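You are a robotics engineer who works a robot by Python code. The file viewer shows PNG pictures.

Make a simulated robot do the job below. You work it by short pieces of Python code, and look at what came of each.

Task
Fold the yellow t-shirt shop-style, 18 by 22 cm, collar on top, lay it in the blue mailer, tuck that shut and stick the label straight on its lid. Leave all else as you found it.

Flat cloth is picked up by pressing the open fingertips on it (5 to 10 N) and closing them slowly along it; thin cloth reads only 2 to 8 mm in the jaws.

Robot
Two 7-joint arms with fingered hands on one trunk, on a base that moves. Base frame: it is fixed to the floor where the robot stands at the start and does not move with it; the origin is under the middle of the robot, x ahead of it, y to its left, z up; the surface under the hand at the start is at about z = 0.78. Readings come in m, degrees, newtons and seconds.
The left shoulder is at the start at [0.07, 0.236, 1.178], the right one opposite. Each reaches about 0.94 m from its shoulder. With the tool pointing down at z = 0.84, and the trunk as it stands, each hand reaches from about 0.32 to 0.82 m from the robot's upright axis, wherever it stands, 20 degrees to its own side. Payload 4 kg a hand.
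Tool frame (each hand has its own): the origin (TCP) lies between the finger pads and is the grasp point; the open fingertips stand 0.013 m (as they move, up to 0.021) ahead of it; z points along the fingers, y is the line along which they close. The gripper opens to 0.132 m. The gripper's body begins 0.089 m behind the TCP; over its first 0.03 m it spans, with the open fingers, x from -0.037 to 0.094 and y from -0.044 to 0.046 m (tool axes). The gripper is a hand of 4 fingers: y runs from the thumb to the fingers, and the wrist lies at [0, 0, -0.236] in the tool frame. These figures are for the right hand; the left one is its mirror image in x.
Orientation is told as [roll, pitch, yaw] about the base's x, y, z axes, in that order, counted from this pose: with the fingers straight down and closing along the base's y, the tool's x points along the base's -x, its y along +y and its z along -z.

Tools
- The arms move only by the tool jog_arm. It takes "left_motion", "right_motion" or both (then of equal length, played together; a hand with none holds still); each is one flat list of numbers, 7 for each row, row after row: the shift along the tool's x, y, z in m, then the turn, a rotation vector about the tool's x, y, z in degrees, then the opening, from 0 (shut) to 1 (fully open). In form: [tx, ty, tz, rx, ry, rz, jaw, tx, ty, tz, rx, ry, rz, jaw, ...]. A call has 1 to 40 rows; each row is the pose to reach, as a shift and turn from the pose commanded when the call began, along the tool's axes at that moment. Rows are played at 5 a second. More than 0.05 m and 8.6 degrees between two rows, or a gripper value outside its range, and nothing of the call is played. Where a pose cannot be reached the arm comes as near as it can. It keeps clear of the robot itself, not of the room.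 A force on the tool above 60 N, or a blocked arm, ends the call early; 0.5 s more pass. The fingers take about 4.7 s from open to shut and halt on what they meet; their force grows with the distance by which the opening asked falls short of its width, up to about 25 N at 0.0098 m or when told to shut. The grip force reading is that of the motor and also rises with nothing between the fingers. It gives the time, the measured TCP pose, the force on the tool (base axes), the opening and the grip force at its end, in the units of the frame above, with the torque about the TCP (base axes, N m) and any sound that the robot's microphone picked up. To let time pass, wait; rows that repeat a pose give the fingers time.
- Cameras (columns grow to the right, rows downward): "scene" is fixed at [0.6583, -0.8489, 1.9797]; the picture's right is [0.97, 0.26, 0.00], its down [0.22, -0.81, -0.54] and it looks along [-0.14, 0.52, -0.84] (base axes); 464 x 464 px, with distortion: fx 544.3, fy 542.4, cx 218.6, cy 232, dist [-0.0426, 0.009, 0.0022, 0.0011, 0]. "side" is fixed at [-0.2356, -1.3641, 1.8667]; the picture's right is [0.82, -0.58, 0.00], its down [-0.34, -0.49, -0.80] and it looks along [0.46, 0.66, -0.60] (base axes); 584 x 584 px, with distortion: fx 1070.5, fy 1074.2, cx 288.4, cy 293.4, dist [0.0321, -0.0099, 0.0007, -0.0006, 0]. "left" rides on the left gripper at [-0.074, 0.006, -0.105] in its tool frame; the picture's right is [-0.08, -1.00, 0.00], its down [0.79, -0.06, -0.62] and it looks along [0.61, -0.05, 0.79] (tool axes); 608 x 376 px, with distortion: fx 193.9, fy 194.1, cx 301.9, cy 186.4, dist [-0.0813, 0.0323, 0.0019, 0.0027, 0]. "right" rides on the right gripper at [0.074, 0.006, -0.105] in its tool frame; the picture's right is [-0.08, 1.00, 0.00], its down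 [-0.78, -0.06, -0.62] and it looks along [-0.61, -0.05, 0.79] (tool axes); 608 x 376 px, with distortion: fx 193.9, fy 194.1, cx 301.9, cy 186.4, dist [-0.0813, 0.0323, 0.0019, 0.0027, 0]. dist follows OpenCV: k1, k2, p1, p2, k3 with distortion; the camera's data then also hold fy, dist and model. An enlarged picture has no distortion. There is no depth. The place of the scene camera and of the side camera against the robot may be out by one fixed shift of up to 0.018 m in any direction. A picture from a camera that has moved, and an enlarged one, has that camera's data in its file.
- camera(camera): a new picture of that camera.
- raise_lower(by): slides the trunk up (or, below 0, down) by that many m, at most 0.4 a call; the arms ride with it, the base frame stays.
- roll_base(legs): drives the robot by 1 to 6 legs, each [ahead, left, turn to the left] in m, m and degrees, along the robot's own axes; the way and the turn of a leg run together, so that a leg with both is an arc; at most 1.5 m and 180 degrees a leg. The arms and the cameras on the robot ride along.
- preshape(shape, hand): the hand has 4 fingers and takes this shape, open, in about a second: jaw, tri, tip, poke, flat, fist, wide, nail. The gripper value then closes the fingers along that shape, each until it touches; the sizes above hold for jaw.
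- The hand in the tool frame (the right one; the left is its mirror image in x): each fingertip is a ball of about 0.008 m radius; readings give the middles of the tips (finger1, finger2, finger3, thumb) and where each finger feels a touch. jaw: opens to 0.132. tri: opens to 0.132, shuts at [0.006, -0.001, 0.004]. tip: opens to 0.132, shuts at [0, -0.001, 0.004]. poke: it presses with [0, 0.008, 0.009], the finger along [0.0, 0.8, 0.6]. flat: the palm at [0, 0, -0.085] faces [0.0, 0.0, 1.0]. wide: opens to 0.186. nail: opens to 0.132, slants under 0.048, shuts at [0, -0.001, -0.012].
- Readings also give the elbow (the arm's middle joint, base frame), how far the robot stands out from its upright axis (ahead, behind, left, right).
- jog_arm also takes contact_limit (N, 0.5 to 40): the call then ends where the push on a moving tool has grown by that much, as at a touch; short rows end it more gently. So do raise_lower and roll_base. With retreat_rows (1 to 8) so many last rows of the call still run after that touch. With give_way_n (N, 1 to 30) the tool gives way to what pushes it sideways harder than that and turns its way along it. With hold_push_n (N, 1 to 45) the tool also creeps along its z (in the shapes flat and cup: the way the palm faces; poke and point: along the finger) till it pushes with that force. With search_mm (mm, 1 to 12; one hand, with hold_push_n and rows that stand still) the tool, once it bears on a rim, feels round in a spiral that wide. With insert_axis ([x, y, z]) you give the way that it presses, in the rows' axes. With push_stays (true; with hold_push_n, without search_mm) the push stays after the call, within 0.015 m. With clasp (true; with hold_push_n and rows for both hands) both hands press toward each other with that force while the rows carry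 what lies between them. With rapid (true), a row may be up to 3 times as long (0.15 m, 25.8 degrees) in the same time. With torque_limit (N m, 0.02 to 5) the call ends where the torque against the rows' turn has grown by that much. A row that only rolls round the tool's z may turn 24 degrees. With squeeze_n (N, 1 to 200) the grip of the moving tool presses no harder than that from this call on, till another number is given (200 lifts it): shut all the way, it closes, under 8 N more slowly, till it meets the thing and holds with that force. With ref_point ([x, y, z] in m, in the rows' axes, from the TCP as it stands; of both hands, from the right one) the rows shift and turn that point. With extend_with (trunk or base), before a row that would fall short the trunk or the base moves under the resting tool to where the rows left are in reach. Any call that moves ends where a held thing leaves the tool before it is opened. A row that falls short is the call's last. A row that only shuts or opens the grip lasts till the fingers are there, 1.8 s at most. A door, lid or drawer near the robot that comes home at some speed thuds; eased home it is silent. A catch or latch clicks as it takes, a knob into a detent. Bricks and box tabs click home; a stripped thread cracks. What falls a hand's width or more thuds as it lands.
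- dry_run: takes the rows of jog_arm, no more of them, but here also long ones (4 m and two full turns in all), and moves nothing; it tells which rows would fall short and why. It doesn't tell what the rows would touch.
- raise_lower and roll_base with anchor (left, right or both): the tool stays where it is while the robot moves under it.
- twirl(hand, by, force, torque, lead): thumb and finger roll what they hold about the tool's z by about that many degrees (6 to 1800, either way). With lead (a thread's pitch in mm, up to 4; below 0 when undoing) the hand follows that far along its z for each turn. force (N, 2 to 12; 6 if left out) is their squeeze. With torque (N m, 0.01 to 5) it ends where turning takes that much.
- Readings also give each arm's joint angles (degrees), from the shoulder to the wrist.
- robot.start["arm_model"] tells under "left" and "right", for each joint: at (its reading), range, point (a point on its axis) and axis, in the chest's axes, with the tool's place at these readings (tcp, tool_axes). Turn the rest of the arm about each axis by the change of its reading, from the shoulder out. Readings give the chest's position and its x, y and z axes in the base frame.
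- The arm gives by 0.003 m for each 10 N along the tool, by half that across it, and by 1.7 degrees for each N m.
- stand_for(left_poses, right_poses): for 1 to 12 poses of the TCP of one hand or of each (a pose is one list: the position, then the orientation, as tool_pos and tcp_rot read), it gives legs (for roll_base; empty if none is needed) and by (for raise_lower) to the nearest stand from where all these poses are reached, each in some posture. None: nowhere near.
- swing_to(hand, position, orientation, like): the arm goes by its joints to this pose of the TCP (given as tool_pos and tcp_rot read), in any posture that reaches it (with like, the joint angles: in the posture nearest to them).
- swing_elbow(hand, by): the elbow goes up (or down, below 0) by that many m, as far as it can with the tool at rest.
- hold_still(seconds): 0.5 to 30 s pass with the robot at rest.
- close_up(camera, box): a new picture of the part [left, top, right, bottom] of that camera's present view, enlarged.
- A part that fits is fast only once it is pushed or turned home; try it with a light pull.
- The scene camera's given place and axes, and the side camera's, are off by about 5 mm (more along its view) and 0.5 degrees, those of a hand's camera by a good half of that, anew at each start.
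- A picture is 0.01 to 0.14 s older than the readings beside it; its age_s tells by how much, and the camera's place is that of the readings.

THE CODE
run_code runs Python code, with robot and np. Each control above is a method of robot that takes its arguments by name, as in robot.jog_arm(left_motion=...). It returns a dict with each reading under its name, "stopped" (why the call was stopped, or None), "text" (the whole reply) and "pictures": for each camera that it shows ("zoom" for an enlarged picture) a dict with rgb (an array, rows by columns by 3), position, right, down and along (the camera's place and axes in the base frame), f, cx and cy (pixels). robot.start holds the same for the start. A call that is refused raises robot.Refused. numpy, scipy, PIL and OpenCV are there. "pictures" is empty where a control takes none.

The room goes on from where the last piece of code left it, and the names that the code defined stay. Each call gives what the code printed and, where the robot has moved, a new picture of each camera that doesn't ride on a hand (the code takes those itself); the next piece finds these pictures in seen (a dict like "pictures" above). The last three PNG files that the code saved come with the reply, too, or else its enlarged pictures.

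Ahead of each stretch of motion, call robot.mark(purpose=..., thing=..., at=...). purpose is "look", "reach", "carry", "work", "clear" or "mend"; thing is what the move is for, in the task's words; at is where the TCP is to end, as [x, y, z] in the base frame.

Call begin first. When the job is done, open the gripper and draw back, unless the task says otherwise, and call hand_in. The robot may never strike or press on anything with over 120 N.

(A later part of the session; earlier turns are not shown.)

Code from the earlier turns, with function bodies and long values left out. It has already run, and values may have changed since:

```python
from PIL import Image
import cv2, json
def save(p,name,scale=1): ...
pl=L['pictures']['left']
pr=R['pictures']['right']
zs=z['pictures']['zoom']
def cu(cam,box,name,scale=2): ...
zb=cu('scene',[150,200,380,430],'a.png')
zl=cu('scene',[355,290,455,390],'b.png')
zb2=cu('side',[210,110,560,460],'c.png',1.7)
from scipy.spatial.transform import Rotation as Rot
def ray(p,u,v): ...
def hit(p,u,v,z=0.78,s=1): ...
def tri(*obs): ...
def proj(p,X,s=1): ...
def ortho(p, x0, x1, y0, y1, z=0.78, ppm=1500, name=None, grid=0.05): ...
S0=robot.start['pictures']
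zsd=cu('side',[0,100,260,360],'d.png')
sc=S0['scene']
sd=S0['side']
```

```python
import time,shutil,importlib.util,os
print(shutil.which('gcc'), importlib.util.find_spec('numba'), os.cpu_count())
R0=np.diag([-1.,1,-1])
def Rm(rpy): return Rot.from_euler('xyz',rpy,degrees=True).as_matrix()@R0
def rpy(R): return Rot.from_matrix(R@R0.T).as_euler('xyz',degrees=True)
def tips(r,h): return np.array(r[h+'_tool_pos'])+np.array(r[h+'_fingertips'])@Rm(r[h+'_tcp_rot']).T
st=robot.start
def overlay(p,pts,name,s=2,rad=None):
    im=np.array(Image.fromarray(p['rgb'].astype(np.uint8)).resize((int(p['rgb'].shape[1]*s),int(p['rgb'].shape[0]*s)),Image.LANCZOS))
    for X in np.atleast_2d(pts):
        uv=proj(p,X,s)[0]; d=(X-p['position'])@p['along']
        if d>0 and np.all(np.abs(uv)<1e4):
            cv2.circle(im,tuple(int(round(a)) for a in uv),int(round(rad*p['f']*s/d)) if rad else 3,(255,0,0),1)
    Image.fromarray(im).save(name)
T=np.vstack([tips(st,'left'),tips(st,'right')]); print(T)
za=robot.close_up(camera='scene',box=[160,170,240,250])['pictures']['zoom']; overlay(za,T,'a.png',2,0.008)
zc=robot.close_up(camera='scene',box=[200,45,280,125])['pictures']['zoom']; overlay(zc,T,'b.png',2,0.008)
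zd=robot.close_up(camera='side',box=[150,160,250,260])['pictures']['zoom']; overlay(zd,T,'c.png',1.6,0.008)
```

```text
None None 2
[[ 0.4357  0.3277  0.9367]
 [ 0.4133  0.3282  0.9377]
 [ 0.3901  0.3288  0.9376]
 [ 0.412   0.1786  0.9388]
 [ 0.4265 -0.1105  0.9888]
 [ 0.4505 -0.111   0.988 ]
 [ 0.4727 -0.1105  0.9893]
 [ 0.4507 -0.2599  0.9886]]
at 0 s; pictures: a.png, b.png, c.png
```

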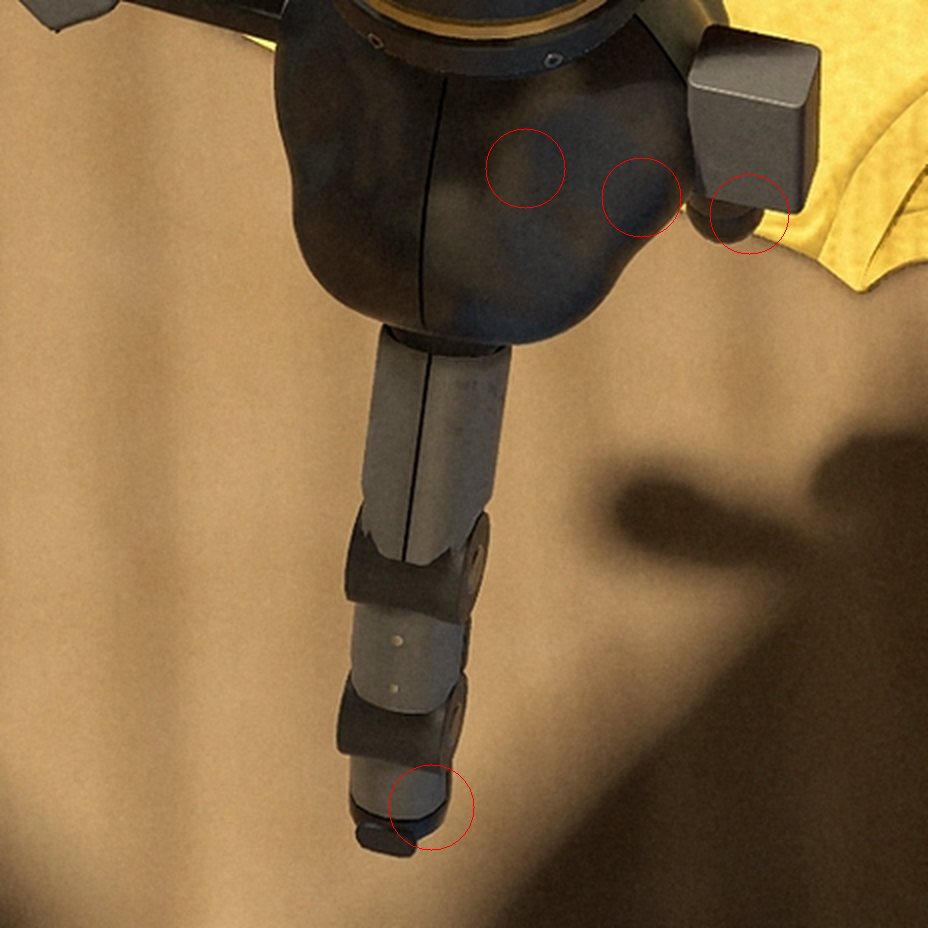

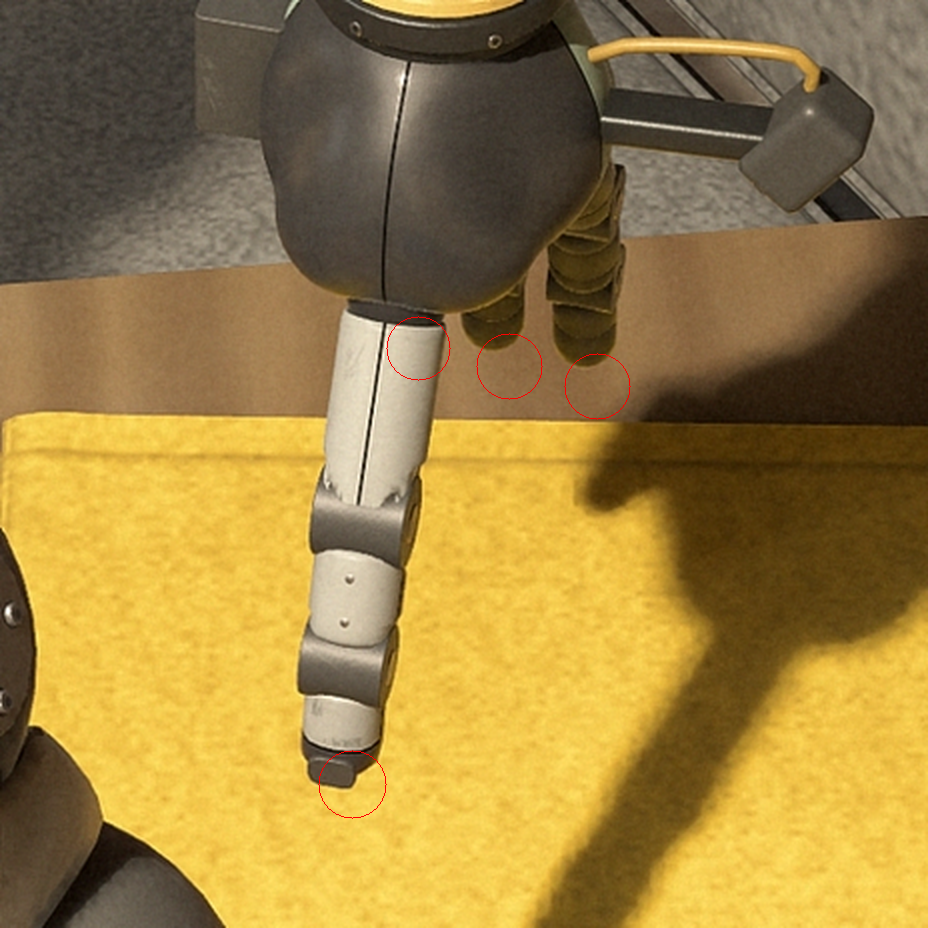

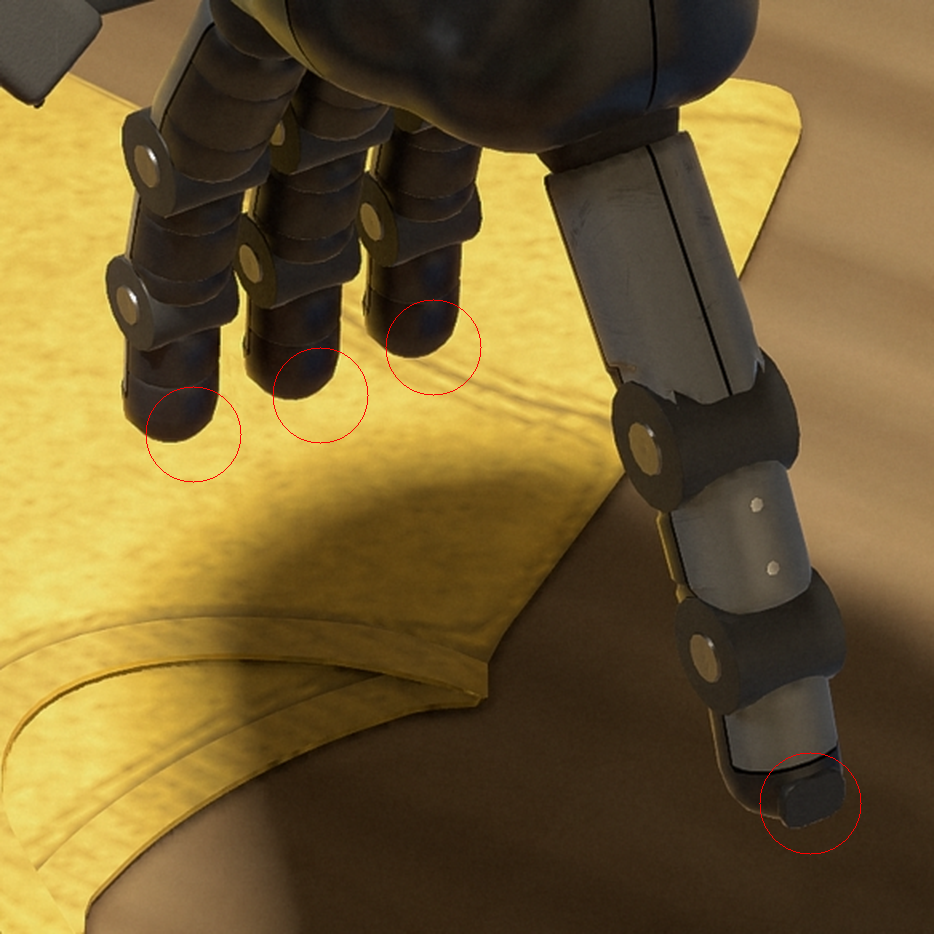

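```python
from scipy.optimize import least_squares
def corr(p,x):
    q=dict(p); Rr=Rot.from_rotvec(x[3:6]).as_matrix()
    q['position']=np.array(p['position'])+x[:3]
    for k in ('right','down','along'): q[k]=Rr@np.array(p[k])
    return q
ssd=1168/zsd['rgb'].shape[0]
known=[('scene',za,(399,792),2,T[7]),('scene',za,(725,205),2,T[6]),('scene',zc,(342,740),2,T[3]),('scene',zc,(493,318),2,T[1]),('scene',zc,(585,335),2,T[0]),
 ('side',zd,(170,396),1.6,T[4]),('side',zd,(292,353),1.6,T[5]),('side',zd,(412,311),1.6,T[6]),('side',zd,(783,771),1.6,T[7])]
feat={
 'kite':[('scene',zs,(477,429),2),('left',pl,(734,96),2),('right',pr,(1083,211),2),('side',zsd,(540,517),2)],
 'kTop':[('scene',zs,(478,478),2),('left',pl,(809,84),2),('right',pr,(1016,229),2),('side',zsd,(617,555),2)],
 'kBot':[('scene',zs,(477,377),2),('left',pl,(651,109),2),('right',pr,(1179,182),2),('side',zsd,(464,476),2)],
 'kNear':[('scene',zs,(418,428),2),('left',pl,(733,172),2),('right',pr,(1117,150),2),('side',zsd,(466,558),2)],
 'kFar':[('scene',zs,(536,429),2),('left',pl,(737,2),2),('right',pr,(1059,258),2),('side',zsd,(617,477),2)],
 'neckN':[('scene',zs,(396,614),2),('left',pl,(986,153),2),('right',pr,(869,207),2),('side',zsd,(714,721),2)],
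 'pitN':[('left',pl,(688,343),2),('side',zsd,(169,663),2)],
 'cuffN1':[('left',pl,(675,379),2),('side',zsd,(74,683),2)],
 'cuffN2':[('left',pl,(770,412),2),('side',zsd,(100,845),2)],
 'pitF':[('scene',zs,(716,398),2),('right',pr,(1046,362),2)],
 'neckF':[('scene',zs,(565,615),2),('side',zsd,(907,606),2)],
}
for n,a,b,c in [('FLtop',(97,337),(54,667),(399,164)),('FRtop',(130,833),(530,877),(139,341)),('FRbot',(135,868),(528,972),None),('BRtop',(563,785),(740,636),None),('BLtop',(473,300),(285,460),(576,412)),('BLin',(467,359),(291,553),(541,383)),('Lflap',(489,50),(221,145),None),('Rflap',(630,757),(859,357),(170,733)),('lidL',(509,110),(307,130),None)]:
    feat[n]=[('scene',zb,a,2),('side',zb2,b,1.7)]+([('right',pr,c,2)] if c else [])
cams=['scene','side','left','right']; names=list(feat)
def unpack(x):
    C={c:x[6*i:6*i+6].copy() for i,c in enumerate(cams)}
    return C,x[24:-1].reshape(-1,3),x[-1]
def res(x):
    C,P,zt=unpack(x); r=[]
    for c,p,uv,s,X in known:
        q=corr(p,C[c]); d=(X-q['position'])@q['along']; r+=list((proj(q,X,s)[0]-uv)*d/(q['f']*s)/0.003)
    for n,X in zip(names,P):
        for c,p,uv,s in feat[n]:
            q=corr(p,C[c]); d=(X-q['position'])@q['along']; r+=list((proj(q,X,s)[0]-uv)*d/(q['f']*s)/0.0015)
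        if n[0]=='k' or n[:3] in('nec','pit','cuf'): r.append((X[2]-zt)/0.001)
    r+=list((C['scene'][:3]-C['side'][:3])/0.008)+list(C['scene'][:3]/0.012)
    for c in cams: r+=list(C[c][3:]/np.radians(0.5))
    for c in cams[2:]: r+=list(C[c][:3]/0.004)
    return np.array(r)
x0=np.concatenate([np.zeros(24)]+[tri(*[(p,*uv,s) for c,p,uv,s in feat[n]])[0] for n in names]+[[0.785]])
sol=least_squares(res,x0,loss='soft_l1'); CC,P,zt=unpack(sol.x)
print(np.sqrt(np.mean(sol.fun**2)),zt)
for c in cams: print(c,CC[c][:3],np.degrees(CC[c][3:]))
FP=dict(zip(names,P))
for n in names: print(n,FP[n])
print(np.round(sol.fun[:18],1))
```

```text
0.9629475884651156 0.7877564441403836
scene [ 0.0006  0.0161 -0.011 ] [-0.4528 -0.0071 -0.1033]
side [ 0.0024  0.0152 -0.0108] [-0.3827 -0.2783 -0.1099]
left [-0.001  -0.0002  0.0035] [-0.2605  0.0865  0.2804]
right [ 0.0007 -0.0014 -0.0011] [-0.4598  0.2541  0.1376]
kite [0.4853 0.1843 0.7879]
kTop [0.4954 0.1433 0.7878]
kBot [0.4741 0.2306 0.7877]
kNear [0.4458 0.1746 0.788 ]
kFar [0.5244 0.1939 0.7879]
neckN [0.4705 0.0188 0.7876]
pitN [0.3158 0.1755 0.7875]
cuffN1 [0.2784 0.18   0.7882]
cuffN2 [0.2437 0.0796 0.7875]
pitF [0.6378 0.2542 0.7878]
neckF [0.5749 0.0458 0.7875]
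FLtop [ 0.4069 -0.3065  0.8474]
FRtop [ 0.509  -0.5702  0.8482]
FRbot [ 0.5089 -0.5741  0.7884]
BRtop [ 0.7163 -0.4921  0.8504]
BLtop [ 0.6136 -0.2264  0.8484]
BLin [ 0.6023 -0.2558  0.8177]
Lflap [ 0.5966 -0.1869  1.0408]
Rflap [ 0.7311 -0.5307  1.0418]
lidL [ 0.6154 -0.2381  1.0677]
[ 0.4  0.4  0.2 -0.7 -0.7  0.5 -0.   0.3 -0.3  0.5 -0.3 -0.3  0.  -0.1
 -0.3 -0.4  0.3 -0.3]
at 0 s; pictures: none, as the robot has not moved
```

```python
feat['BLin']=feat['BLin'][:2]
sol=least_squares(res,x0,loss='soft_l1'); CC,P,zt=unpack(sol.x); FP=dict(zip(names,P))
print(np.sqrt(np.mean(sol.fun**2)),zt)
for c in cams: print(c,CC[c][:3],np.degrees(CC[c][3:]))
for n in names[11:]: print(n,FP[n])
# hand camera corrections are kept in the camera's own axes
def camax(p): return np.stack([p['right'],p['down'],p['along']],1)
HC={c:np.concatenate([camax(p).T@CC[c][:3],camax(p).T@CC[c][3:]]) for c,p in (('left',pl),('right',pr))}
def fix(cam,p):
    if cam in HC:
        A=camax(p); return corr(p,np.concatenate([A@HC[cam][:3],A@HC[cam][3:]]))
    return corr(p,CC[cam])
def pic(cam,name=None,s=2):
    p=fix(cam,robot.camera(camera=cam)['pictures'][cam])
    if name: save(p,name,s)
    return p
def cu(cam,box,name=None,s=2):
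    p=fix(cam,robot.close_up(camera=cam,box=[int(b) for b in box])['pictures']['zoom'])
    if name: save(p,name,s)
    return p
zs_=fix('scene',zs); zsd_=fix('side',zsd)
O={}
for n,uv in dict(hemN=(254,133),hemF=(693,138),pitF=(716,398),cuffF1=(769,382),cuffF2=(862,487),shF=(694,568),neckF=(565,615),neckN=(396,614),neckB=(480,597)).items(): O[n]=hit(zs_,*uv,zt,2)
for n,uv in dict(pitN=(169,663),cuffN1=(74,683),cuffN2=(100,845),shN=(470,779)).items(): O[n]=hit(zsd_,*uv,zt,2)
bdir=(O['hemN']+O['hemF']-O['neckN']-O['neckF'])/2; print(np.linalg.norm(bdir)); bdir/=np.linalg.norm(bdir)
adir=np.array([bdir[1],-bdir[0],0]); org=(O['neckN']+O['neckF'])/2
print('yaw',np.degrees(np.arctan2(adir[1],adir[0])),org)
for n in O: print(n,O[n],np.round([(O[n]-org)@adir,(O[n]-org)@bdir],3))
```

```text
0.3781345673746137 0.7868608279122237
scene [-0.0002  0.0162 -0.0094] [-0.4898 -0.0738 -0.1014]
side [ 0.0023  0.0151 -0.0086] [-0.4337 -0.2313 -0.1183]
left [-0.001   0.0004  0.0033] [-0.2169  0.0609  0.2825]
right [ 0.0007 -0.0027 -0.0005] [-0.4468  0.2681  0.184 ]
FLtop [ 0.4068 -0.3072  0.848 ]
FRtop [ 0.5091 -0.5708  0.8487]
FRbot [ 0.5091 -0.5743  0.7879]
BRtop [ 0.7168 -0.4921  0.8497]
BLtop [ 0.6135 -0.2271  0.8488]
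BLin [ 0.6144 -0.2353  0.7873]
Lflap [ 0.5967 -0.1866  1.0406]
Rflap [ 0.7311 -0.5312  1.0423]
lidL [ 0.6155 -0.2378  1.0675]
0.4459824871805007
yaw 13.745286295927828 [0.523  0.0328 0.7869]
hemN [0.2571 0.4259 0.7869] [-0.165  0.445]
hemF [0.577  0.506  0.7869] [0.165 0.447]
pitF [0.6381 0.2551 0.7869] [0.165 0.189]
cuffF1 [0.6711 0.2791 0.7869] [0.202 0.204]
cuffF2 [0.7463 0.2024 0.7869] [0.257 0.112]
shF [0.6495 0.1058 0.7869] [0.14  0.041]
neckF [0.5758 0.0465 0.7869] [0.055 0.001]
neckN [0.4702 0.019  0.7869] [-0.055 -0.001]
neckB [0.5195 0.0464 0.7869] [-0.     0.014]
pitN [0.3153 0.1749 0.7869] [-0.168  0.187]
cuffN1 [0.2791 0.1832 0.7869] [-0.201  0.204]
cuffN2 [0.2434 0.0791 0.7869] [-0.261  0.111]
shN [0.3758 0.0385 0.7869] [-0.142  0.041]
at 0 s; pictures: none, as the robot has not moved
```

```python
p1=cu('scene',[90,0,340,250],'a.png',2)
p2=cu('left',[0,0,300,376],'b.png',2)
p3=cu('left',[300,130,608,376],'c.png',2)
```

```text
at 0 s; pictures: a.png, b.png, c.png
```

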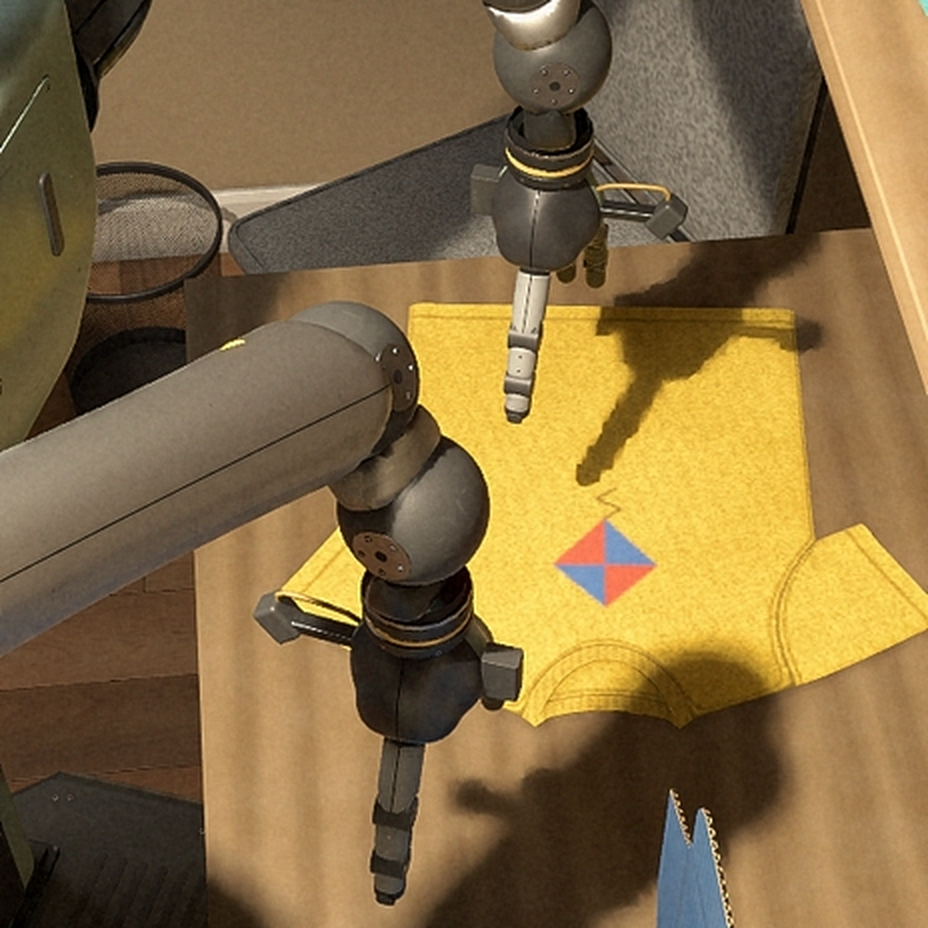

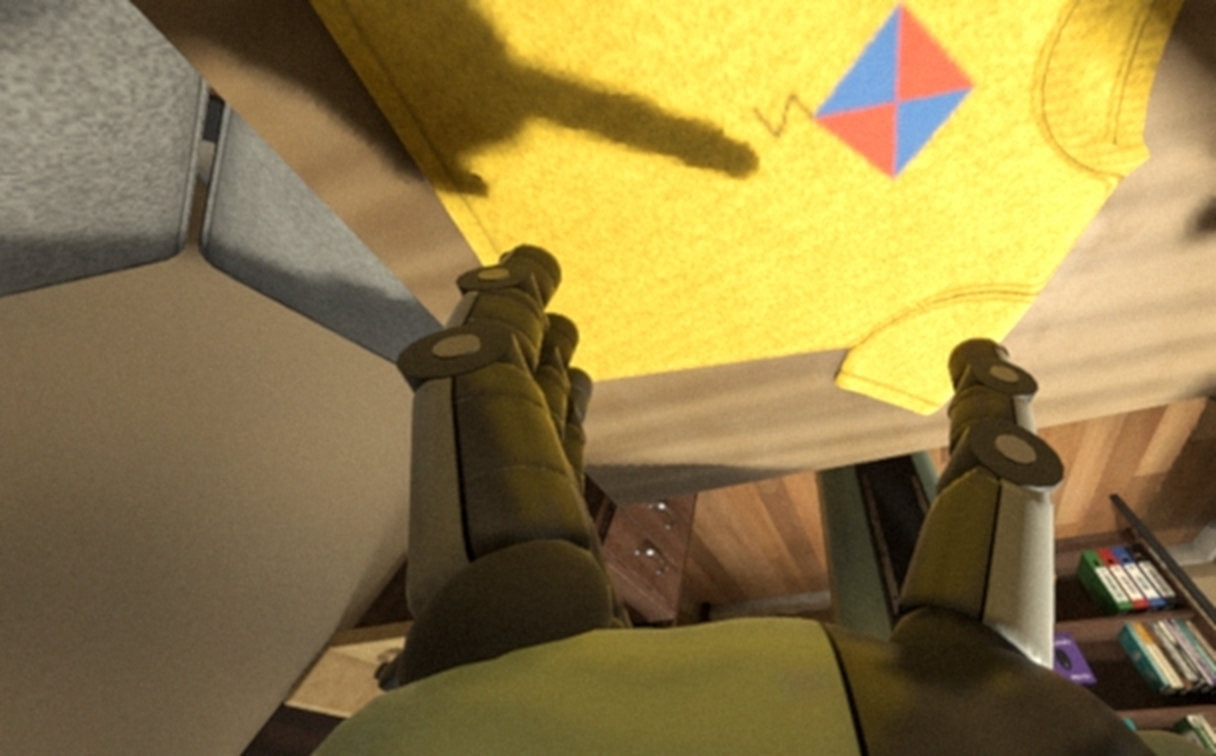

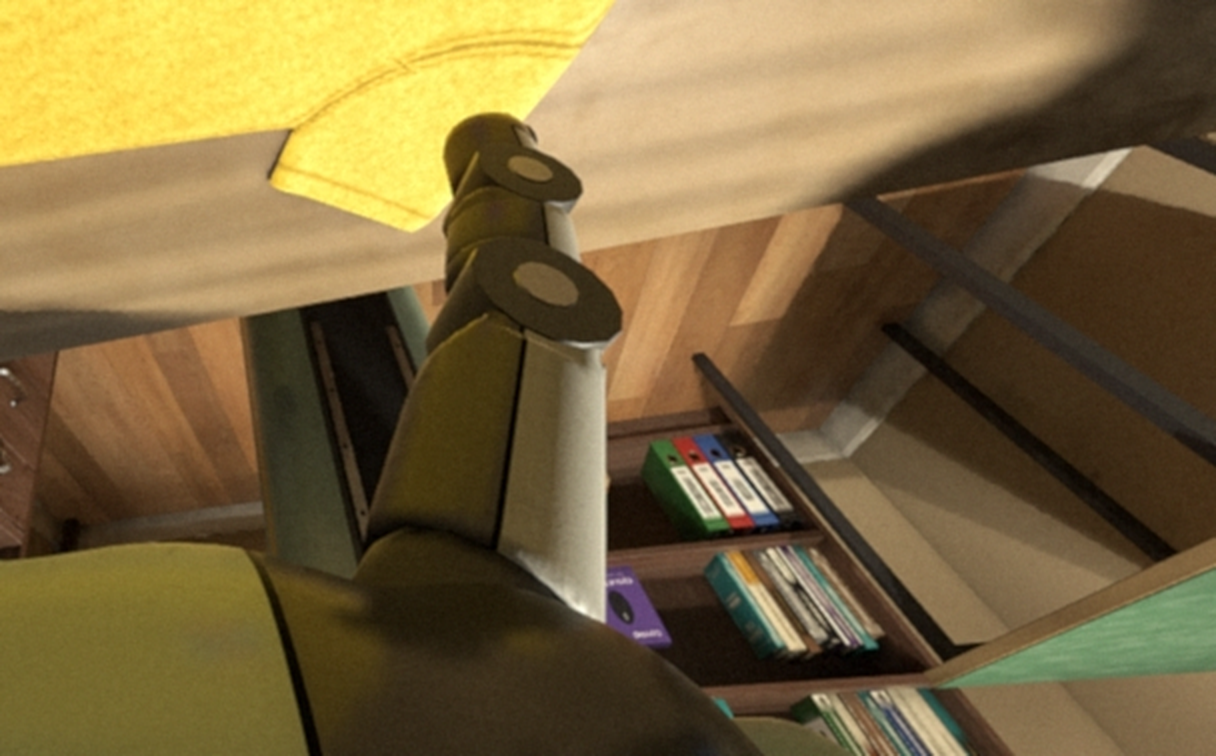

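```python
TY=21.0; U=np.array([np.cos(np.radians(TY)),np.sin(np.radians(TY)),0]); V=np.array([-U[1],U[0],0]); Z=np.array([0,0,1.])
def uv(X): X=np.asarray(X); return np.stack([X@U,X@V,X[...,2]],-1)
def W(u,v,z): return u*U+v*V+z*Z
for n,p,q in [('leg1',p3,(880,328)),('leg2',p3,(697,356)),('leg3 (hidden foot)',p3,(845,200)),('corner',p3,(835,430)),('book',p3,(610,420)),('drawer',p2,(697,495)),('drawer2',p2,(680,620)),('wallback',p2,(780,605)),('bin',p1,(140,380)),('wall',p1,(225,225))]:
    print(n,uv(hit(p,*q,0.0,2)))
print('chair back corner',uv(tri((p1,598,125,2),(p2,185,252,2))[0]),tri((p1,598,125,2),(p2,185,252,2))[1])
for n in names[11:]: print(n,uv(FP[n]))
for n in O: print(n,uv(O[n]))
sc_=fix('scene',sc)
for n,q in dict(nearR=(153,451),nearMid=(146,250),leftEdge=(141,74),leftEdge2=(325,61),rightEdge=(464,416),back=(455,345)).items(): print(n,uv(hit(sc_,*q,0.784)))
for h in (1.38,1.42,1.5): print(uv(hit(fix('scene',zl),540,165,h,2)),uv(hit(sc_,316,0,h)))
AM=st['arm_model']
def fk(h,q,r=None,full=False):
    m=AM[h]; Rr=np.eye(3); t=np.zeros(3); pts=[]; axs=[]
    for i in range(7):
        p=np.array(m['point'][i]); a=np.array(m['axis'][i]); a=a/np.linalg.norm(a)
        pts.append(Rr@p+t); axs.append(Rr@a)
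        Ri=Rot.from_rotvec(a*np.radians(q[i]-m['at'][i])).as_matrix()
        t=Rr@(p-Ri@p)+t; Rr=Rr@Ri
    X=Rr@np.array(m['tcp'])+t; Rt=Rr@np.array(m['tool_axes']).T; pts=np.array(pts); axs=np.array(axs)
    if r is not None:
        C=np.array(r['chest axes']).T; c=np.array(r['chest position']); X=C@X+c; Rt=C@Rt; pts=pts@C.T+c; axs=axs@C.T
    return (X,Rt,pts,axs) if full else (X,Rt)
for h in ('left','right'):
    X,Rt,pts,_=fk(h,st[h+'_joint angles'],st,True); print(X,rpy(Rt),pts[3],pts[5], np.linalg.norm(pts[3]-pts[1]),np.linalg.norm(pts[5]-pts[3]))
```

```text
leg1 [-1.4606 -1.6093  0.    ]
leg2 [-1.4566 -1.1083  0.    ]
leg3 (hidden foot) [-0.8206 -1.2836  0.    ]
corner [-2.1463 -1.7355  0.    ]
book [-1.8094 -0.9108  0.    ]
drawer [-0.8442  0.8335  0.    ]
drawer2 [-2.2733  1.5892  0.    ]
wallback [-2.2367  0.8044  0.    ]
bin [0.0584 1.0716 0.    ]
wall [0.1872 1.3803 0.    ]
chair back corner [0.5893 0.5839 0.7342] [0.0098, 0.0098]
FLtop [ 0.2697 -0.4326  0.848 ]
FRtop [ 0.2707 -0.7153  0.8487]
FRbot [ 0.2694 -0.7186  0.7879]
BRtop [ 0.4928 -0.7162  0.8497]
BLtop [ 0.4914 -0.4319  0.8488]
BLin [ 0.4893 -0.4399  0.7873]
Lflap [ 0.4902 -0.388   1.0406]
Rflap [ 0.4922 -0.7579  1.0423]
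lidL [ 0.4894 -0.4426  1.0675]
hemN [0.3927 0.3055 0.7869]
hemF [0.72   0.2656 0.7869]
pitF [0.6872 0.0095 0.7869]
cuffF1 [0.7265 0.0201 0.7869]
cuffF2 [ 0.7693 -0.0785  0.7869]
shF [ 0.6443 -0.1341  0.7869]
neckF [ 0.5543 -0.1629  0.7869]
neckN [ 0.4458 -0.1508  0.7869]
neckB [ 0.5017 -0.1429  0.7869]
pitN [0.357  0.0503 0.7869]
cuffN1 [0.3262 0.071  0.7869]
cuffN2 [ 0.2556 -0.0134  0.7869]
shN [ 0.3646 -0.0988  0.7869]
nearR [ 0.2022 -0.7832  0.784 ]
nearMid [ 0.2044 -0.2975  0.784 ]
leftEdge [0.2083 0.3606 0.784 ]
leftEdge2 [0.806  0.3607 0.784 ]
rightEdge [ 0.867  -0.7829  0.784 ]
back [ 0.9005 -0.6254  0.784 ]
[ 0.5729 -0.7698  1.38  ] [ 0.5787 -0.1659  1.38  ]
[ 0.5555 -0.7863  1.42  ] [ 0.5609 -0.2233  1.42  ]
[ 0.5207 -0.8193  1.5   ] [ 0.5253 -0.3381  1.5   ]
[0.4093 0.2539 0.9437] [-0.3101  0.0495 -0.3069] [0.2573 0.4891 1.3269] [0.4095 0.2552 1.18  ] 0.3487437899642282 0.31537870342393565
[ 0.4471 -0.185   0.9951] [ 0.3103 -0.5048 -0.1052] [ 0.2896 -0.4258  1.3708] [ 0.4451 -0.1863  1.2315] 0.34874433522113724 0.3177493017131984
at 0 s; pictures: none, as the robot has not moved
```

```python
from scipy.spatial.transform import Slerp
from scipy.interpolate import CubicSpline, PchipInterpolator
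last=st; CMD={}
def brief(r):
    print('t',r.get('clock'),'stopped:',r['stopped'])
    for h in ('left','right'):
        if h+'_tool_pos' in r:
            print(' ',h,'uvz',uv(r[h+'_tool_pos']),'rpyT',np.round(rpy(Rz(-TY)@Rm(r[h+'_tcp_rot'])),1),'F',np.round(uv(r[h+'_contact_force']),1),'w',r[h+'_gripper_width'],'g',r[h+'_gripper_force'],'elb',np.round(uv(r[h+'_elbow']),2),'q',np.round(r[h+'_joint angles']).astype(int))
def Rz(d): return Rot.from_euler('z',d,degrees=True).as_matrix()
def RT(yaw=0,pitch=0,roll=0):
    # yaw about z first, then lean about the table's v (pitch) and u (roll)
    return Rz(TY)@Rot.from_euler('zyx',[yaw,pitch,roll],degrees=True).as_matrix()@R0
JAW={'left':1.,'right':1.}
def upd(r,show=True):
    global last; last=r
    if show: brief(r)
    return r
def cur(h): return np.array(last[h+'_tool_pos']),Rm(last[h+'_tcp_rot'])
def base(h): return CMD.get(h) or cur(h)
def torows(h,poses,b=None):
    p0,Ra=b or base(h); out=[]
    for p,R_,j in poses: out+=list(Ra.T@(np.array(p)-p0))+list(np.degrees(Rot.from_matrix(Ra.T@R_).as_rotvec()))+[float(np.clip(j,0,1))]
    return [float(x) for x in out]
def plan(wps,step=0.035,astep=7.5,ease=True,n=None):
    # wps: {hand:[(pos,R,jaw),...]} same count; one smooth path through them from the present pose
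    hs=list(wps); Wp={h:[(*base(h),JAW[h])]+list(wps[h]) for h in hs}; K=len(Wp[hs[0]])
    seg=[max(max(np.linalg.norm(np.array(Wp[h][k+1][0])-Wp[h][k][0])/step,np.degrees(Rot.from_matrix(Wp[h][k][1].T@Wp[h][k+1][1]).magnitude())/astep) for h in hs)+1e-3 for k in range(K-1)]
    s=np.concatenate([[0],np.cumsum(seg)]); N=n or max(1,int(np.ceil(s[-1]*1.0))+(2 if ease and s[-1]>2 else 0))
    while True:
        w=np.ones(N)
        if ease and N>4: w[[0,-1]]=0.4; w[[1,-2]]=0.8
        ts=np.minimum(np.cumsum(w)/w.sum()*s[-1],s[-1]); out={}; ok=True
        for h in hs:
            Pp=PchipInterpolator(s,np.array([uv(w_[0]) for w_ in Wp[h]]))(ts); Pp=np.array([W(*q) for q in Pp])
            Rr=Slerp(s,Rot.from_matrix([w_[1] for w_ in Wp[h]]))(ts).as_matrix(); J=np.interp(ts,s,[w_[2] for w_ in Wp[h]])
            out[h]=list(zip(Pp,Rr,J)); al=[Wp[h][0]]+out[h]
            for a,b in zip(al,al[1:]):
                if np.linalg.norm(b[0]-a[0])>0.049 or np.degrees(Rot.from_matrix(a[1].T@b[1]).magnitude())>8.4: ok=False
        if ok: return out
        N+=1
def play(P,keep=True,show=True,**kw):
    N=len(next(iter(P.values())))
    for i in range(0,N,40):
        r=robot.jog_arm(**{h+'_motion':torows(h,P[h][i:i+40]) for h in P},**kw); upd(r,False)
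        for h in P:
            e=P[h][i:i+40][-1]; JAW[h]=float(e[2])
            if keep and not r['stopped'] and not any(k in kw for k in('hold_push_n','give_way_n')) and np.linalg.norm(cur(h)[0]-e[0])<0.012: CMD[h]=(np.array(e[0]),e[1])
            else: CMD.pop(h,None)
        if r['stopped']: break
    if show: brief(r)
    return r
def move(left=None,right=None,step=0.035,astep=7.5,ease=True,n=None,**kw):
    w={h:x for h,x in(('left',left),('right',right)) if x}
    return play(plan(w,step,astep,ease,n),**kw)
def dry(left=None,right=None):
    r=robot.dry_run(**{h+'_motion':torows(h,x) for h,x in(('left',left),('right',right)) if x}); print(r['text']); return r
def drive(u,v,hd=TY,**kw):
    x,y,h=last['robot x, y, heading']; d=W(u,v,0)-np.array([x,y,0]); t=hd-h
    d=Rz(-h-t/2)@d/np.sinc(t/360)
    r=robot.roll_base(legs=[[float(d[0]),float(d[1]),float(t)]],**kw); CMD.clear(); upd(r)
    x,y,h=r['robot x, y, heading']; print(' base',uv([x,y,0]),h); return r
def mark(p,t,at): robot.mark(purpose=p,thing=t,at=[float(a) for a in at])
def SP(a,b,z): return org+a*adir+b*bdir+Z*(z-org[2])
mark('reach','yellow t-shirt',W(0.29,0.33,0.94))
r=drive(-0.12,0.07)
print(r['text'])
y0=13.75-TY+90
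gL=SP(-0.09,0.41,0.80); gR=SP(-0.09,0.06,0.80); print(uv(gL),uv(gR))
vL,vR=0.245,-0.105
dry(left=[(gL+Z*.04,RT(y0),.45),(gL,RT(y0),.45),(W(.27,vL,1.13),RT(90),0),(W(.45,vL,.98),RT(90),0),(W(.62,vL,.805),RT(90),0)],
    right=[(gR+Z*.04,RT(y0),.45),(gR,RT(y0),.45),(W(.27,vR,1.13),RT(90),0),(W(.45,vR,.98),RT(90),0),(W(.62,vR,.805),RT(90),0)]);
```

```text
t 2.0 stopped: None
  left uvz [0.2914 0.3247 0.9432] rpyT [-0.4  0.1 -0. ] F [ 0.1 -0.3  0.1] w 0.132 g 0.0 elb [0.14 0.56 1.33] q [ 133   51 -127  131  -72   19 -106]
  right uvz [ 0.3313 -0.1137  0.9946] rpyT [ 0.3 -0.3  0.2] F [ 0.1 -0.   0.1] w 0.132 g 0.1 elb [ 0.17 -0.36  1.37] q [ 134   38 -122  122  -70   28   80]
 base [-0.1186  0.0685  0.    ] 21.3
clock: 2.0
left_tool_pos: [0.1557, 0.4076, 0.9432]
left_tcp_rot: [-0.4, 0.1, 21.0]
left_contact_force: [0.2, -0.2, 0.1]
left_wrist_torque: [0.04, 0.05, -0.02]
left_gripper_width: 0.132
left_gripper_force: 0.0
left_shape: jaw
left_fingertips: [[-0.0225, 0.0736, 0.0053], [-0.0001, 0.0739, 0.0044], [0.0231, 0.0744, 0.0046], [0.0004, -0.0757, 0.0043]]
left_joint angles: [133.1, 51.0, -126.9, 130.6, -71.8, 18.6, -106.3]
left_elbow: [-0.074, 0.5701, 1.3271]
right_tool_pos: [0.35, 0.0126, 0.9946]
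right_tcp_rot: [0.3, -0.3, 21.2]
right_contact_force: [0.1, 0.0, 0.1]
right_wrist_torque: [0.02, 0.01, 0.0]
right_gripper_width: 0.132
right_gripper_force: 0.1
right_shape: jaw
right_fingertips: [[0.0242, 0.0741, 0.0049], [0.0002, 0.0737, 0.0058], [-0.022, 0.0742, 0.0046], [-0.0003, -0.0752, 0.0044]]
right_joint angles: [134.5, 37.5, -121.6, 121.8, -69.6, 27.5, 79.8]
right_elbow: [0.2892, -0.2711, 1.371]
trunk travel left (down, up): [-0.657, 0.283]
robot x, y, heading: [-0.1353, 0.0214, 21.3]
stands out: [0.51, 0.29, 0.57, 0.5]
chest position: [-0.1336, 0.0226, 1.1779]
chest axes: [[0.9318, 0.363, -0.0021], [-0.363, 0.9318, -0.0009], [0.0016, 0.0015, 1.0]]
[0.4625 0.2612 0.8   ] [ 0.4183 -0.086   0.8   ]
left hand would fall short: row 5 (row 5: joint 3 at its end (1 is at the shoulder); short by 0.023 m and 0.0 degrees; another posture of the arm reaches the last pose; with extend_with the robot looks for a place from which the rows are in reach)
right hand would fall short: row 5 (row 5: joint 3 at its end (1 is at the shoulder); short by 0.019 m and 0.0 degrees; another posture of the arm reaches the last pose; with extend_with the robot looks for a place from which the rows are in reach)
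left fingertips at the last pose, as now bent (base frame): [[0.414, 0.445, 0.801], [0.422, 0.424, 0.8], [0.43, 0.402, 0.8], [0.562, 0.478, 0.801]]
right fingertips at the last pose, as now bent (base frame): [[0.556, 0.075, 0.8], [0.548, 0.097, 0.8], [0.539, 0.118, 0.8], [0.687, 0.15, 0.801]]
at 2 s; pictures: scene, side
```

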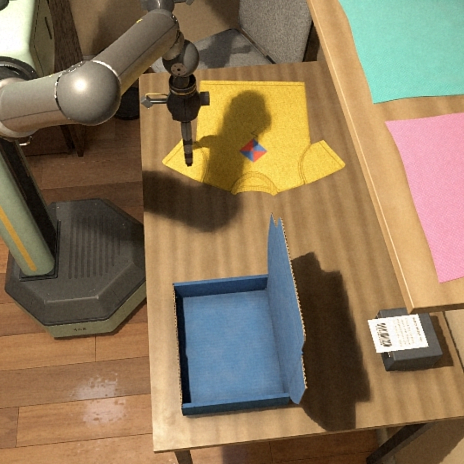

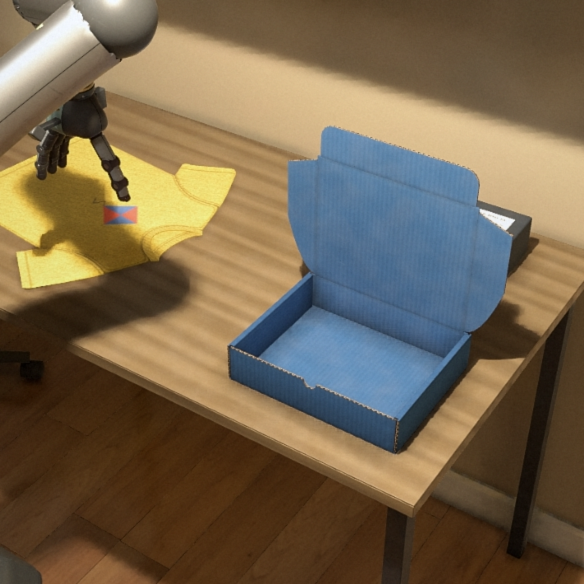

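```python
def ik(h,p,R_,q0,r=None,w=0.002):
    r=r or last; rg=np.array(AM[h]['range'])
    def f(q):
        X,Rt=fk(h,q,r); return np.concatenate([(X-p)*100,Rot.from_matrix(Rt@R_.T).as_rotvec()*20,(q-q0)*w])
    s=least_squares(f,np.clip(q0,rg[:,0]+2.1,rg[:,1]-2.1),bounds=(rg[:,0]+2,rg[:,1]-2),max_nfev=60)
    X,Rt,pts,_=fk(h,s.x,r,True); return s.x,np.linalg.norm(X-p),np.degrees(Rot.from_matrix(Rt@R_.T).magnitude()),uv(pts[3]),uv(pts[5])
def chain(h,poses,r=None):
    q=np.array(last[h+'_joint angles'],float)
    for p,R_,*_ in poses:
        q,e,a,el,wr=ik(h,np.array(p),R_,q,r); print(h[0],np.round(uv(p),3),q.round().astype(int),'err %.3f %.1f'%(e,a),'elb',el.round(2),'wr',wr.round(2))
def pth(g,v,top,end,pt,pe=0): return [(g+Z*.04,RT(y0),.45),(g,RT(y0),.45),(W(top,v,1.12),RT(90,pt),0),(W((top+end)/2,v,.97),RT(90,(pt+pe)/2),0),(W(end,v,.805),RT(90,pe),0)]
chain('right',pth(gR,vR,.27,.62,0))
def short(r): print('   ',' | '.join(l[:230] for l in r['text'].split('\n') if 'fingertips' not in l))
def dry(left=None,right=None):
    r=robot.dry_run(**{h+'_motion':torows(h,x) for h,x in(('left',left),('right',right)) if x}); short(r); return r
for a in [(.27,.60,0),(.27,.62,-15),(.27,.62,-30),(.30,.62,0)]:
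    print(a); dry(pth(gL,vL,*a),pth(gR,vR,*a))
```

```text
r [ 0.418 -0.086  0.84 ] [ 119   19 -141  101  -46   20   -5] err 0.000 0.0 elb [ 0.26 -0.26  1.32] wr [ 0.42 -0.09  1.08]
r [ 0.418 -0.086  0.8  ] [ 115   18 -142   99  -44   17   -5] err 0.000 0.0 elb [ 0.27 -0.25  1.3 ] wr [ 0.42 -0.09  1.04]
r [ 0.27  -0.105  1.12 ] [ 161   33 -128  125  -65   50   -7] err 0.000 0.0 elb [ 0.07 -0.34  1.46] wr [ 0.27 -0.11  1.36]
r [ 0.445 -0.105  0.97 ] [ 133   20 -140   97  -53   36  -19] err 0.000 0.0 elb [ 0.21 -0.26  1.39] wr [ 0.44 -0.11  1.21]
r [ 0.62  -0.105  0.805] [  90   -3 -145   22  -59   49  -49] err 0.005 2.3 elb [ 0.3  -0.13  1.15] wr [ 0.61 -0.11  1.04]
(0.27, 0.6, 0)
    every row is in reach
(0.27, 0.62, -15)
    left hand would fall short: row 5 (row 5: joint 3 at its end (1 is at the shoulder); short by 0.018 m and 1.0 degrees; another posture of the arm reaches the last pose; with extend_with the robot looks for a place from which the r | right hand would fall short: row 5 (row 5: joint 3 at its end (1 is at the shoulder); short by 0.014 m and 1.0 degrees; another posture of the arm reaches the last pose; with extend_with the robot looks for a place from which the 
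(0.27, 0.62, -30)
    left hand would fall short: row 3, 5 (row 3: joint 4, 5 at its end (1 is at the shoulder); short by 0.052 m and 5.0 degrees; another posture of the arm reaches the last pose; with extend_with the robot looks for a place from which | right hand would fall short: row 3, 5 (row 3: joint 4, 5 at its end (1 is at the shoulder); short by 0.064 m and 6.0 degrees; another posture of the arm reaches the last pose; with extend_with the robot looks for a place from whic
(0.3, 0.62, 0)
    left hand would fall short: row 5 (row 5: joint 3 at its end (1 is at the shoulder); short by 0.022 m and 0.0 degrees; another posture of the arm reaches the last pose; with extend_with the robot looks for a place from which the r | right hand would fall short: row 5 (row 5: joint 3 at its end (1 is at the shoulder); short by 0.019 m and 0.0 degrees; another posture of the arm reaches the last pose; with extend_with the robot looks for a place from which the
at 2 s; pictures: scene, side
```

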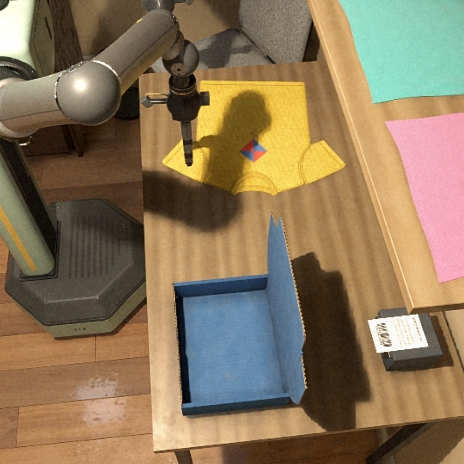

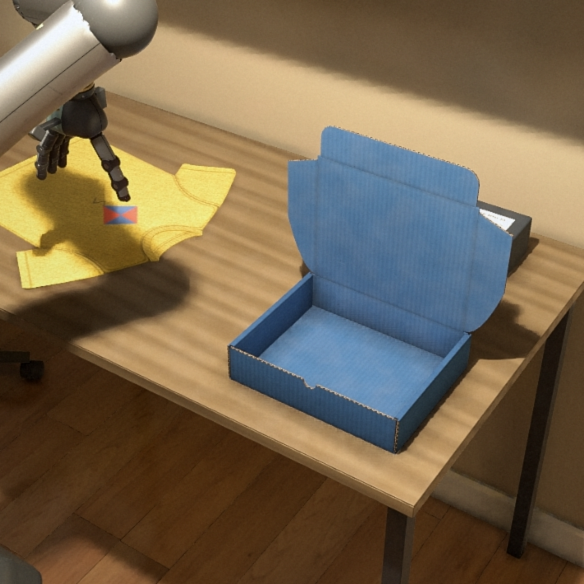

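```python
mark('reach','yellow t-shirt',gR)
r=move(left=[(gL+Z*.025,RT(y0),.45)],right=[(gR+Z*.025,RT(y0),.45)])
print(r['left_fingertips'],r['right_fingertips'])
a=pic('left','a.png'); b=pic('right','b.png')
i1=ortho(a,0.2,0.5,0.25,0.55,zt,1500,'o1.png'); i2=ortho(b,0.28,0.58,-0.05,0.25,zt,1500,'o2.png')
Image.fromarray(np.hstack([np.array(Image.open('o1.png')),np.array(Image.open('o2.png'))])).save('o.png'); os.remove('o1.png'); os.remove('o2.png')
```

```text
t 5.8 stopped: None
  left uvz [0.4624 0.2606 0.8259] rpyT [ 0.2 -0.1 82.5] F [-0.1  0.1 -0.4] w 0.0581 g 0.1 elb [0.26 0.44 1.25] q [ 105   27 -122   88  -65   14  -38]
  right uvz [ 0.4189 -0.0866  0.8246] rpyT [ 0.2  0.1 82.8] F [0.1 0.1 0. ] w 0.0589 g 0.2 elb [ 0.26 -0.29  1.27] q [ 110   25 -127  100  -59   13  -10]
[[-0.0234, 0.0362, 0.0051], [-0.0008, 0.0373, 0.0049], [0.0222, 0.037, 0.0055], [0.0006, -0.0386, 0.0042]] [[0.0237, 0.037, 0.005], [0.0002, 0.0369, 0.0058], [-0.0225, 0.0367, 0.0045], [-0.0003, -0.0388, 0.0037]]
Traceback (most recent call last):
  File "code12", line 7, in <module>
    Image.fromarray(np.hstack([np.array(Image.open('o1.png')),np.array(Image.open('o2.png'))])).save('o.png'); os.remove('o1.png'); os.remove('o2.png')
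                    ~~~~~~~~~^^^^^^^^^^^^^^^^^^^^^^^^^^^^^^^^^^^^^^^^^^^^^^^^^^^^^^^^^^^^^^^^^
ValueError: all the input array dimensions except for the concatenation axis must match exactly, but along dimension 0, the array at index 0 has size 450 and the array at index 1 has size 449
at 6 s; pictures: scene, side, b.png, o1.png, o2.png
```

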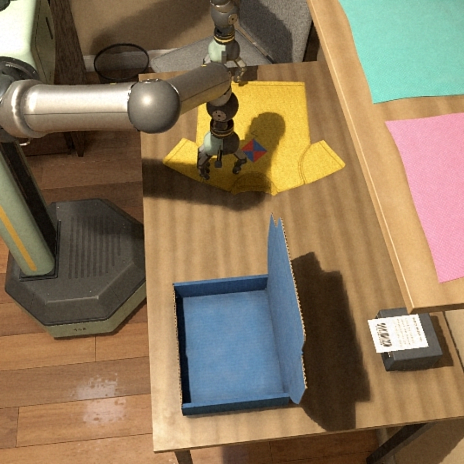

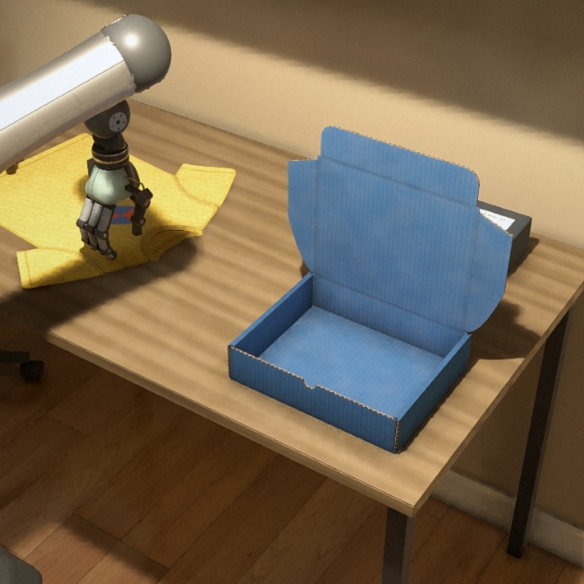

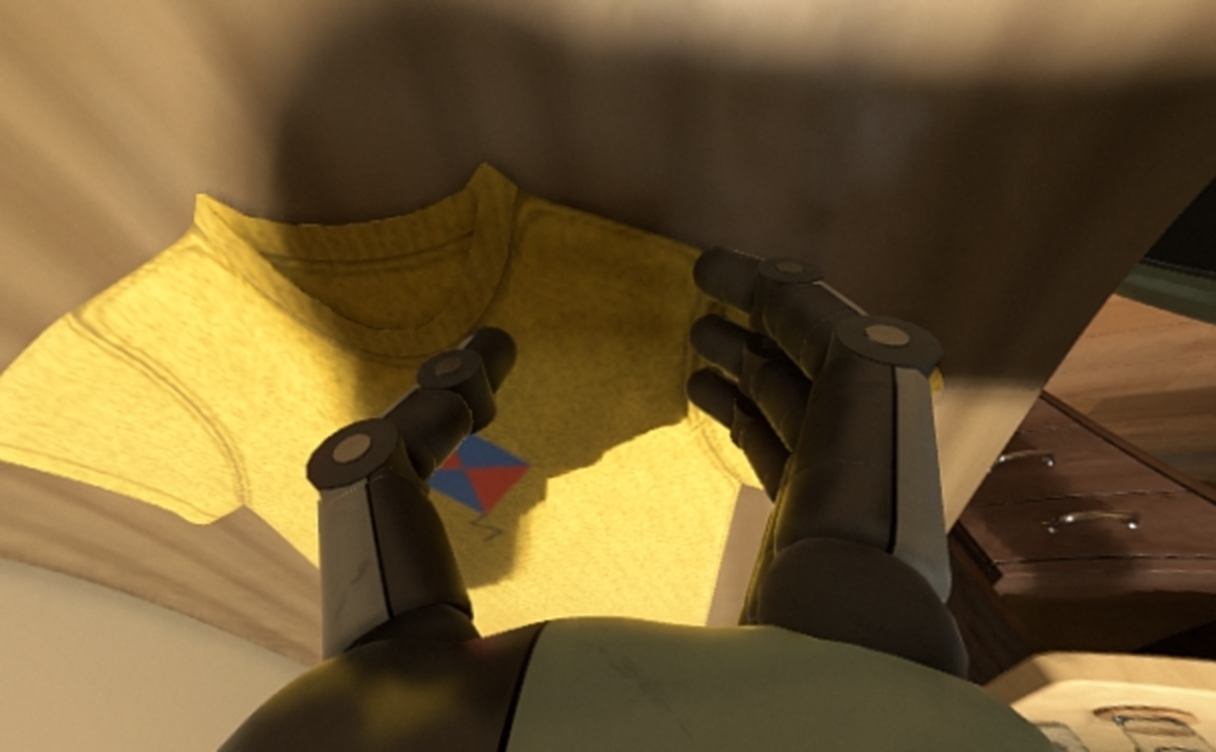

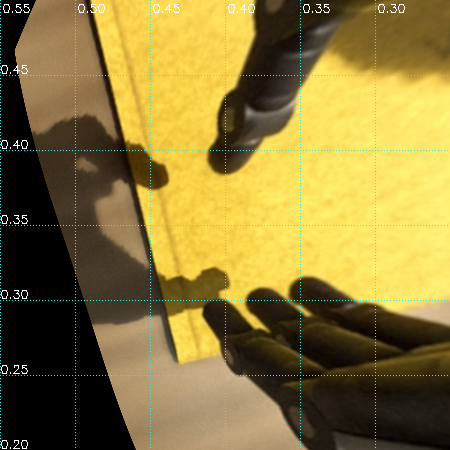

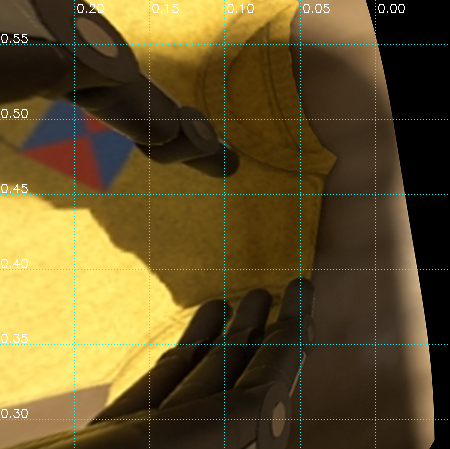

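```python
gL=SP(-0.09,0.416,0.803); gR=SP(-0.09,0.066,0.803)
r=move(left=[(gL,RT(y0),.45)],right=[(gR,RT(y0),.45)],step=0.012,ease=False,contact_limit=6)
def still(h,js): 
    p,R_=base(h); return [(p,R_,j) for j in js]
def pinch(hs,N=7,pre=4,n=12,**kw):
    P={h:still(h,[JAW[h]]*pre+list(np.linspace(JAW[h],0,n+1)[1:])+[0,0]) for h in hs}
    return play(P,hold_push_n=N,**kw)
mark('work','yellow t-shirt',gR)
r=pinch(['left','right'])
print(r['text'])
a=pic('left','a.png'); b=pic('right','b.png'); c=cu('side',[0,100,260,360],'c.png',1.6)
```

```text
t 7.2 stopped: None
  left uvz [0.4634 0.2674 0.8036] rpyT [ 0.2 -0.1 82.5] F [-0.3 -0.2  0.1] w 0.0583 g 0.0 elb [0.27 0.44 1.23] q [ 103   28 -123   87  -64   13  -39]
  right uvz [ 0.4185 -0.0807  0.8025] rpyT [ 0.2  0.1 82.8] F [-0.1 -0.1  0.3] w 0.0589 g 0.1 elb [ 0.27 -0.28  1.26] q [ 107   24 -128   98  -58   11  -10]
t 14.1 stopped: None
  left uvz [0.4639 0.2665 0.7915] rpyT [ 0.2  0.  82.5] F [-0.4 -0.   8.2] w 0.0076 g 24.9 elb [0.27 0.44 1.22] q [ 101   27 -123   86  -63   12  -39]
  right uvz [ 0.4195 -0.0805  0.7946] rpyT [ 0.   0.  82.8] F [0.9 0.7 7.9] w 0.0095 g 24.7 elb [ 0.27 -0.28  1.25] q [ 106   24 -128   97  -58   11  -11]
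clock: 14.1
left_tool_pos: [0.3376, 0.415, 0.7915]
left_tcp_rot: [0.2, 0.0, 103.5]
left_contact_force: [-0.4, -0.2, 8.2]
left_mean force: [-0.75, -0.3, 5.87]
left_wrist_torque: [0.01, 0.04, -0.03]
left_gripper_width: 0.0076
left_gripper_force: 24.9
left_shape: jaw
left_fingertips: [[-0.023, 0.0013, 0.0012], [0.0006, 0.0128, 0.0042], [0.0234, 0.0041, 0.0027], [-0.0001, -0.0055, -0.0004]]
left_joint angles: [101.3, 27.0, -123.1, 85.7, -62.9, 12.0, -39.1]
left_elbow: [0.092, 0.5061, 1.2249]
right_tool_pos: [0.4205, 0.0752, 0.7946]
right_tcp_rot: [0.0, 0.0, 103.8]
right_contact_force: [0.6, 1.0, 7.9]
right_mean force: [-0.24, 0.24, 6.12]
right_wrist_torque: [0.0, 0.06, 0.01]
right_gripper_width: 0.0095
right_gripper_force: 24.7
right_shape: jaw
right_fingertips: [[0.0233, 0.0068, 0.0036], [0.0003, 0.0127, 0.0046], [-0.0226, 0.0083, 0.0024], [-0.0002, -0.0068, 0.0012]]
right_joint angles: [106.1, 23.8, -127.6, 97.3, -57.6, 10.7, -10.8]
right_elbow: [0.356, -0.1661, 1.251]
left joints allow a turn about the tool's z of: [140.0, -220.0]
right joints allow a turn about the tool's z of: [190.0, -170.0]
trunk travel left (down, up): [-0.657, 0.283]
robot x, y, heading: [-0.1352, 0.0214, 21.3]
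stands out: [0.64, 0.29, 0.46, 0.43]
chest position: [-0.1324, 0.0221, 1.1783]
chest axes: [[0.9319, 0.3628, -0.0028], [-0.3628, 0.9319, -0.0002], [0.0026, 0.0012, 1.0]]
at 14 s; pictures: scene, side, a.png, b.png, c.png
```

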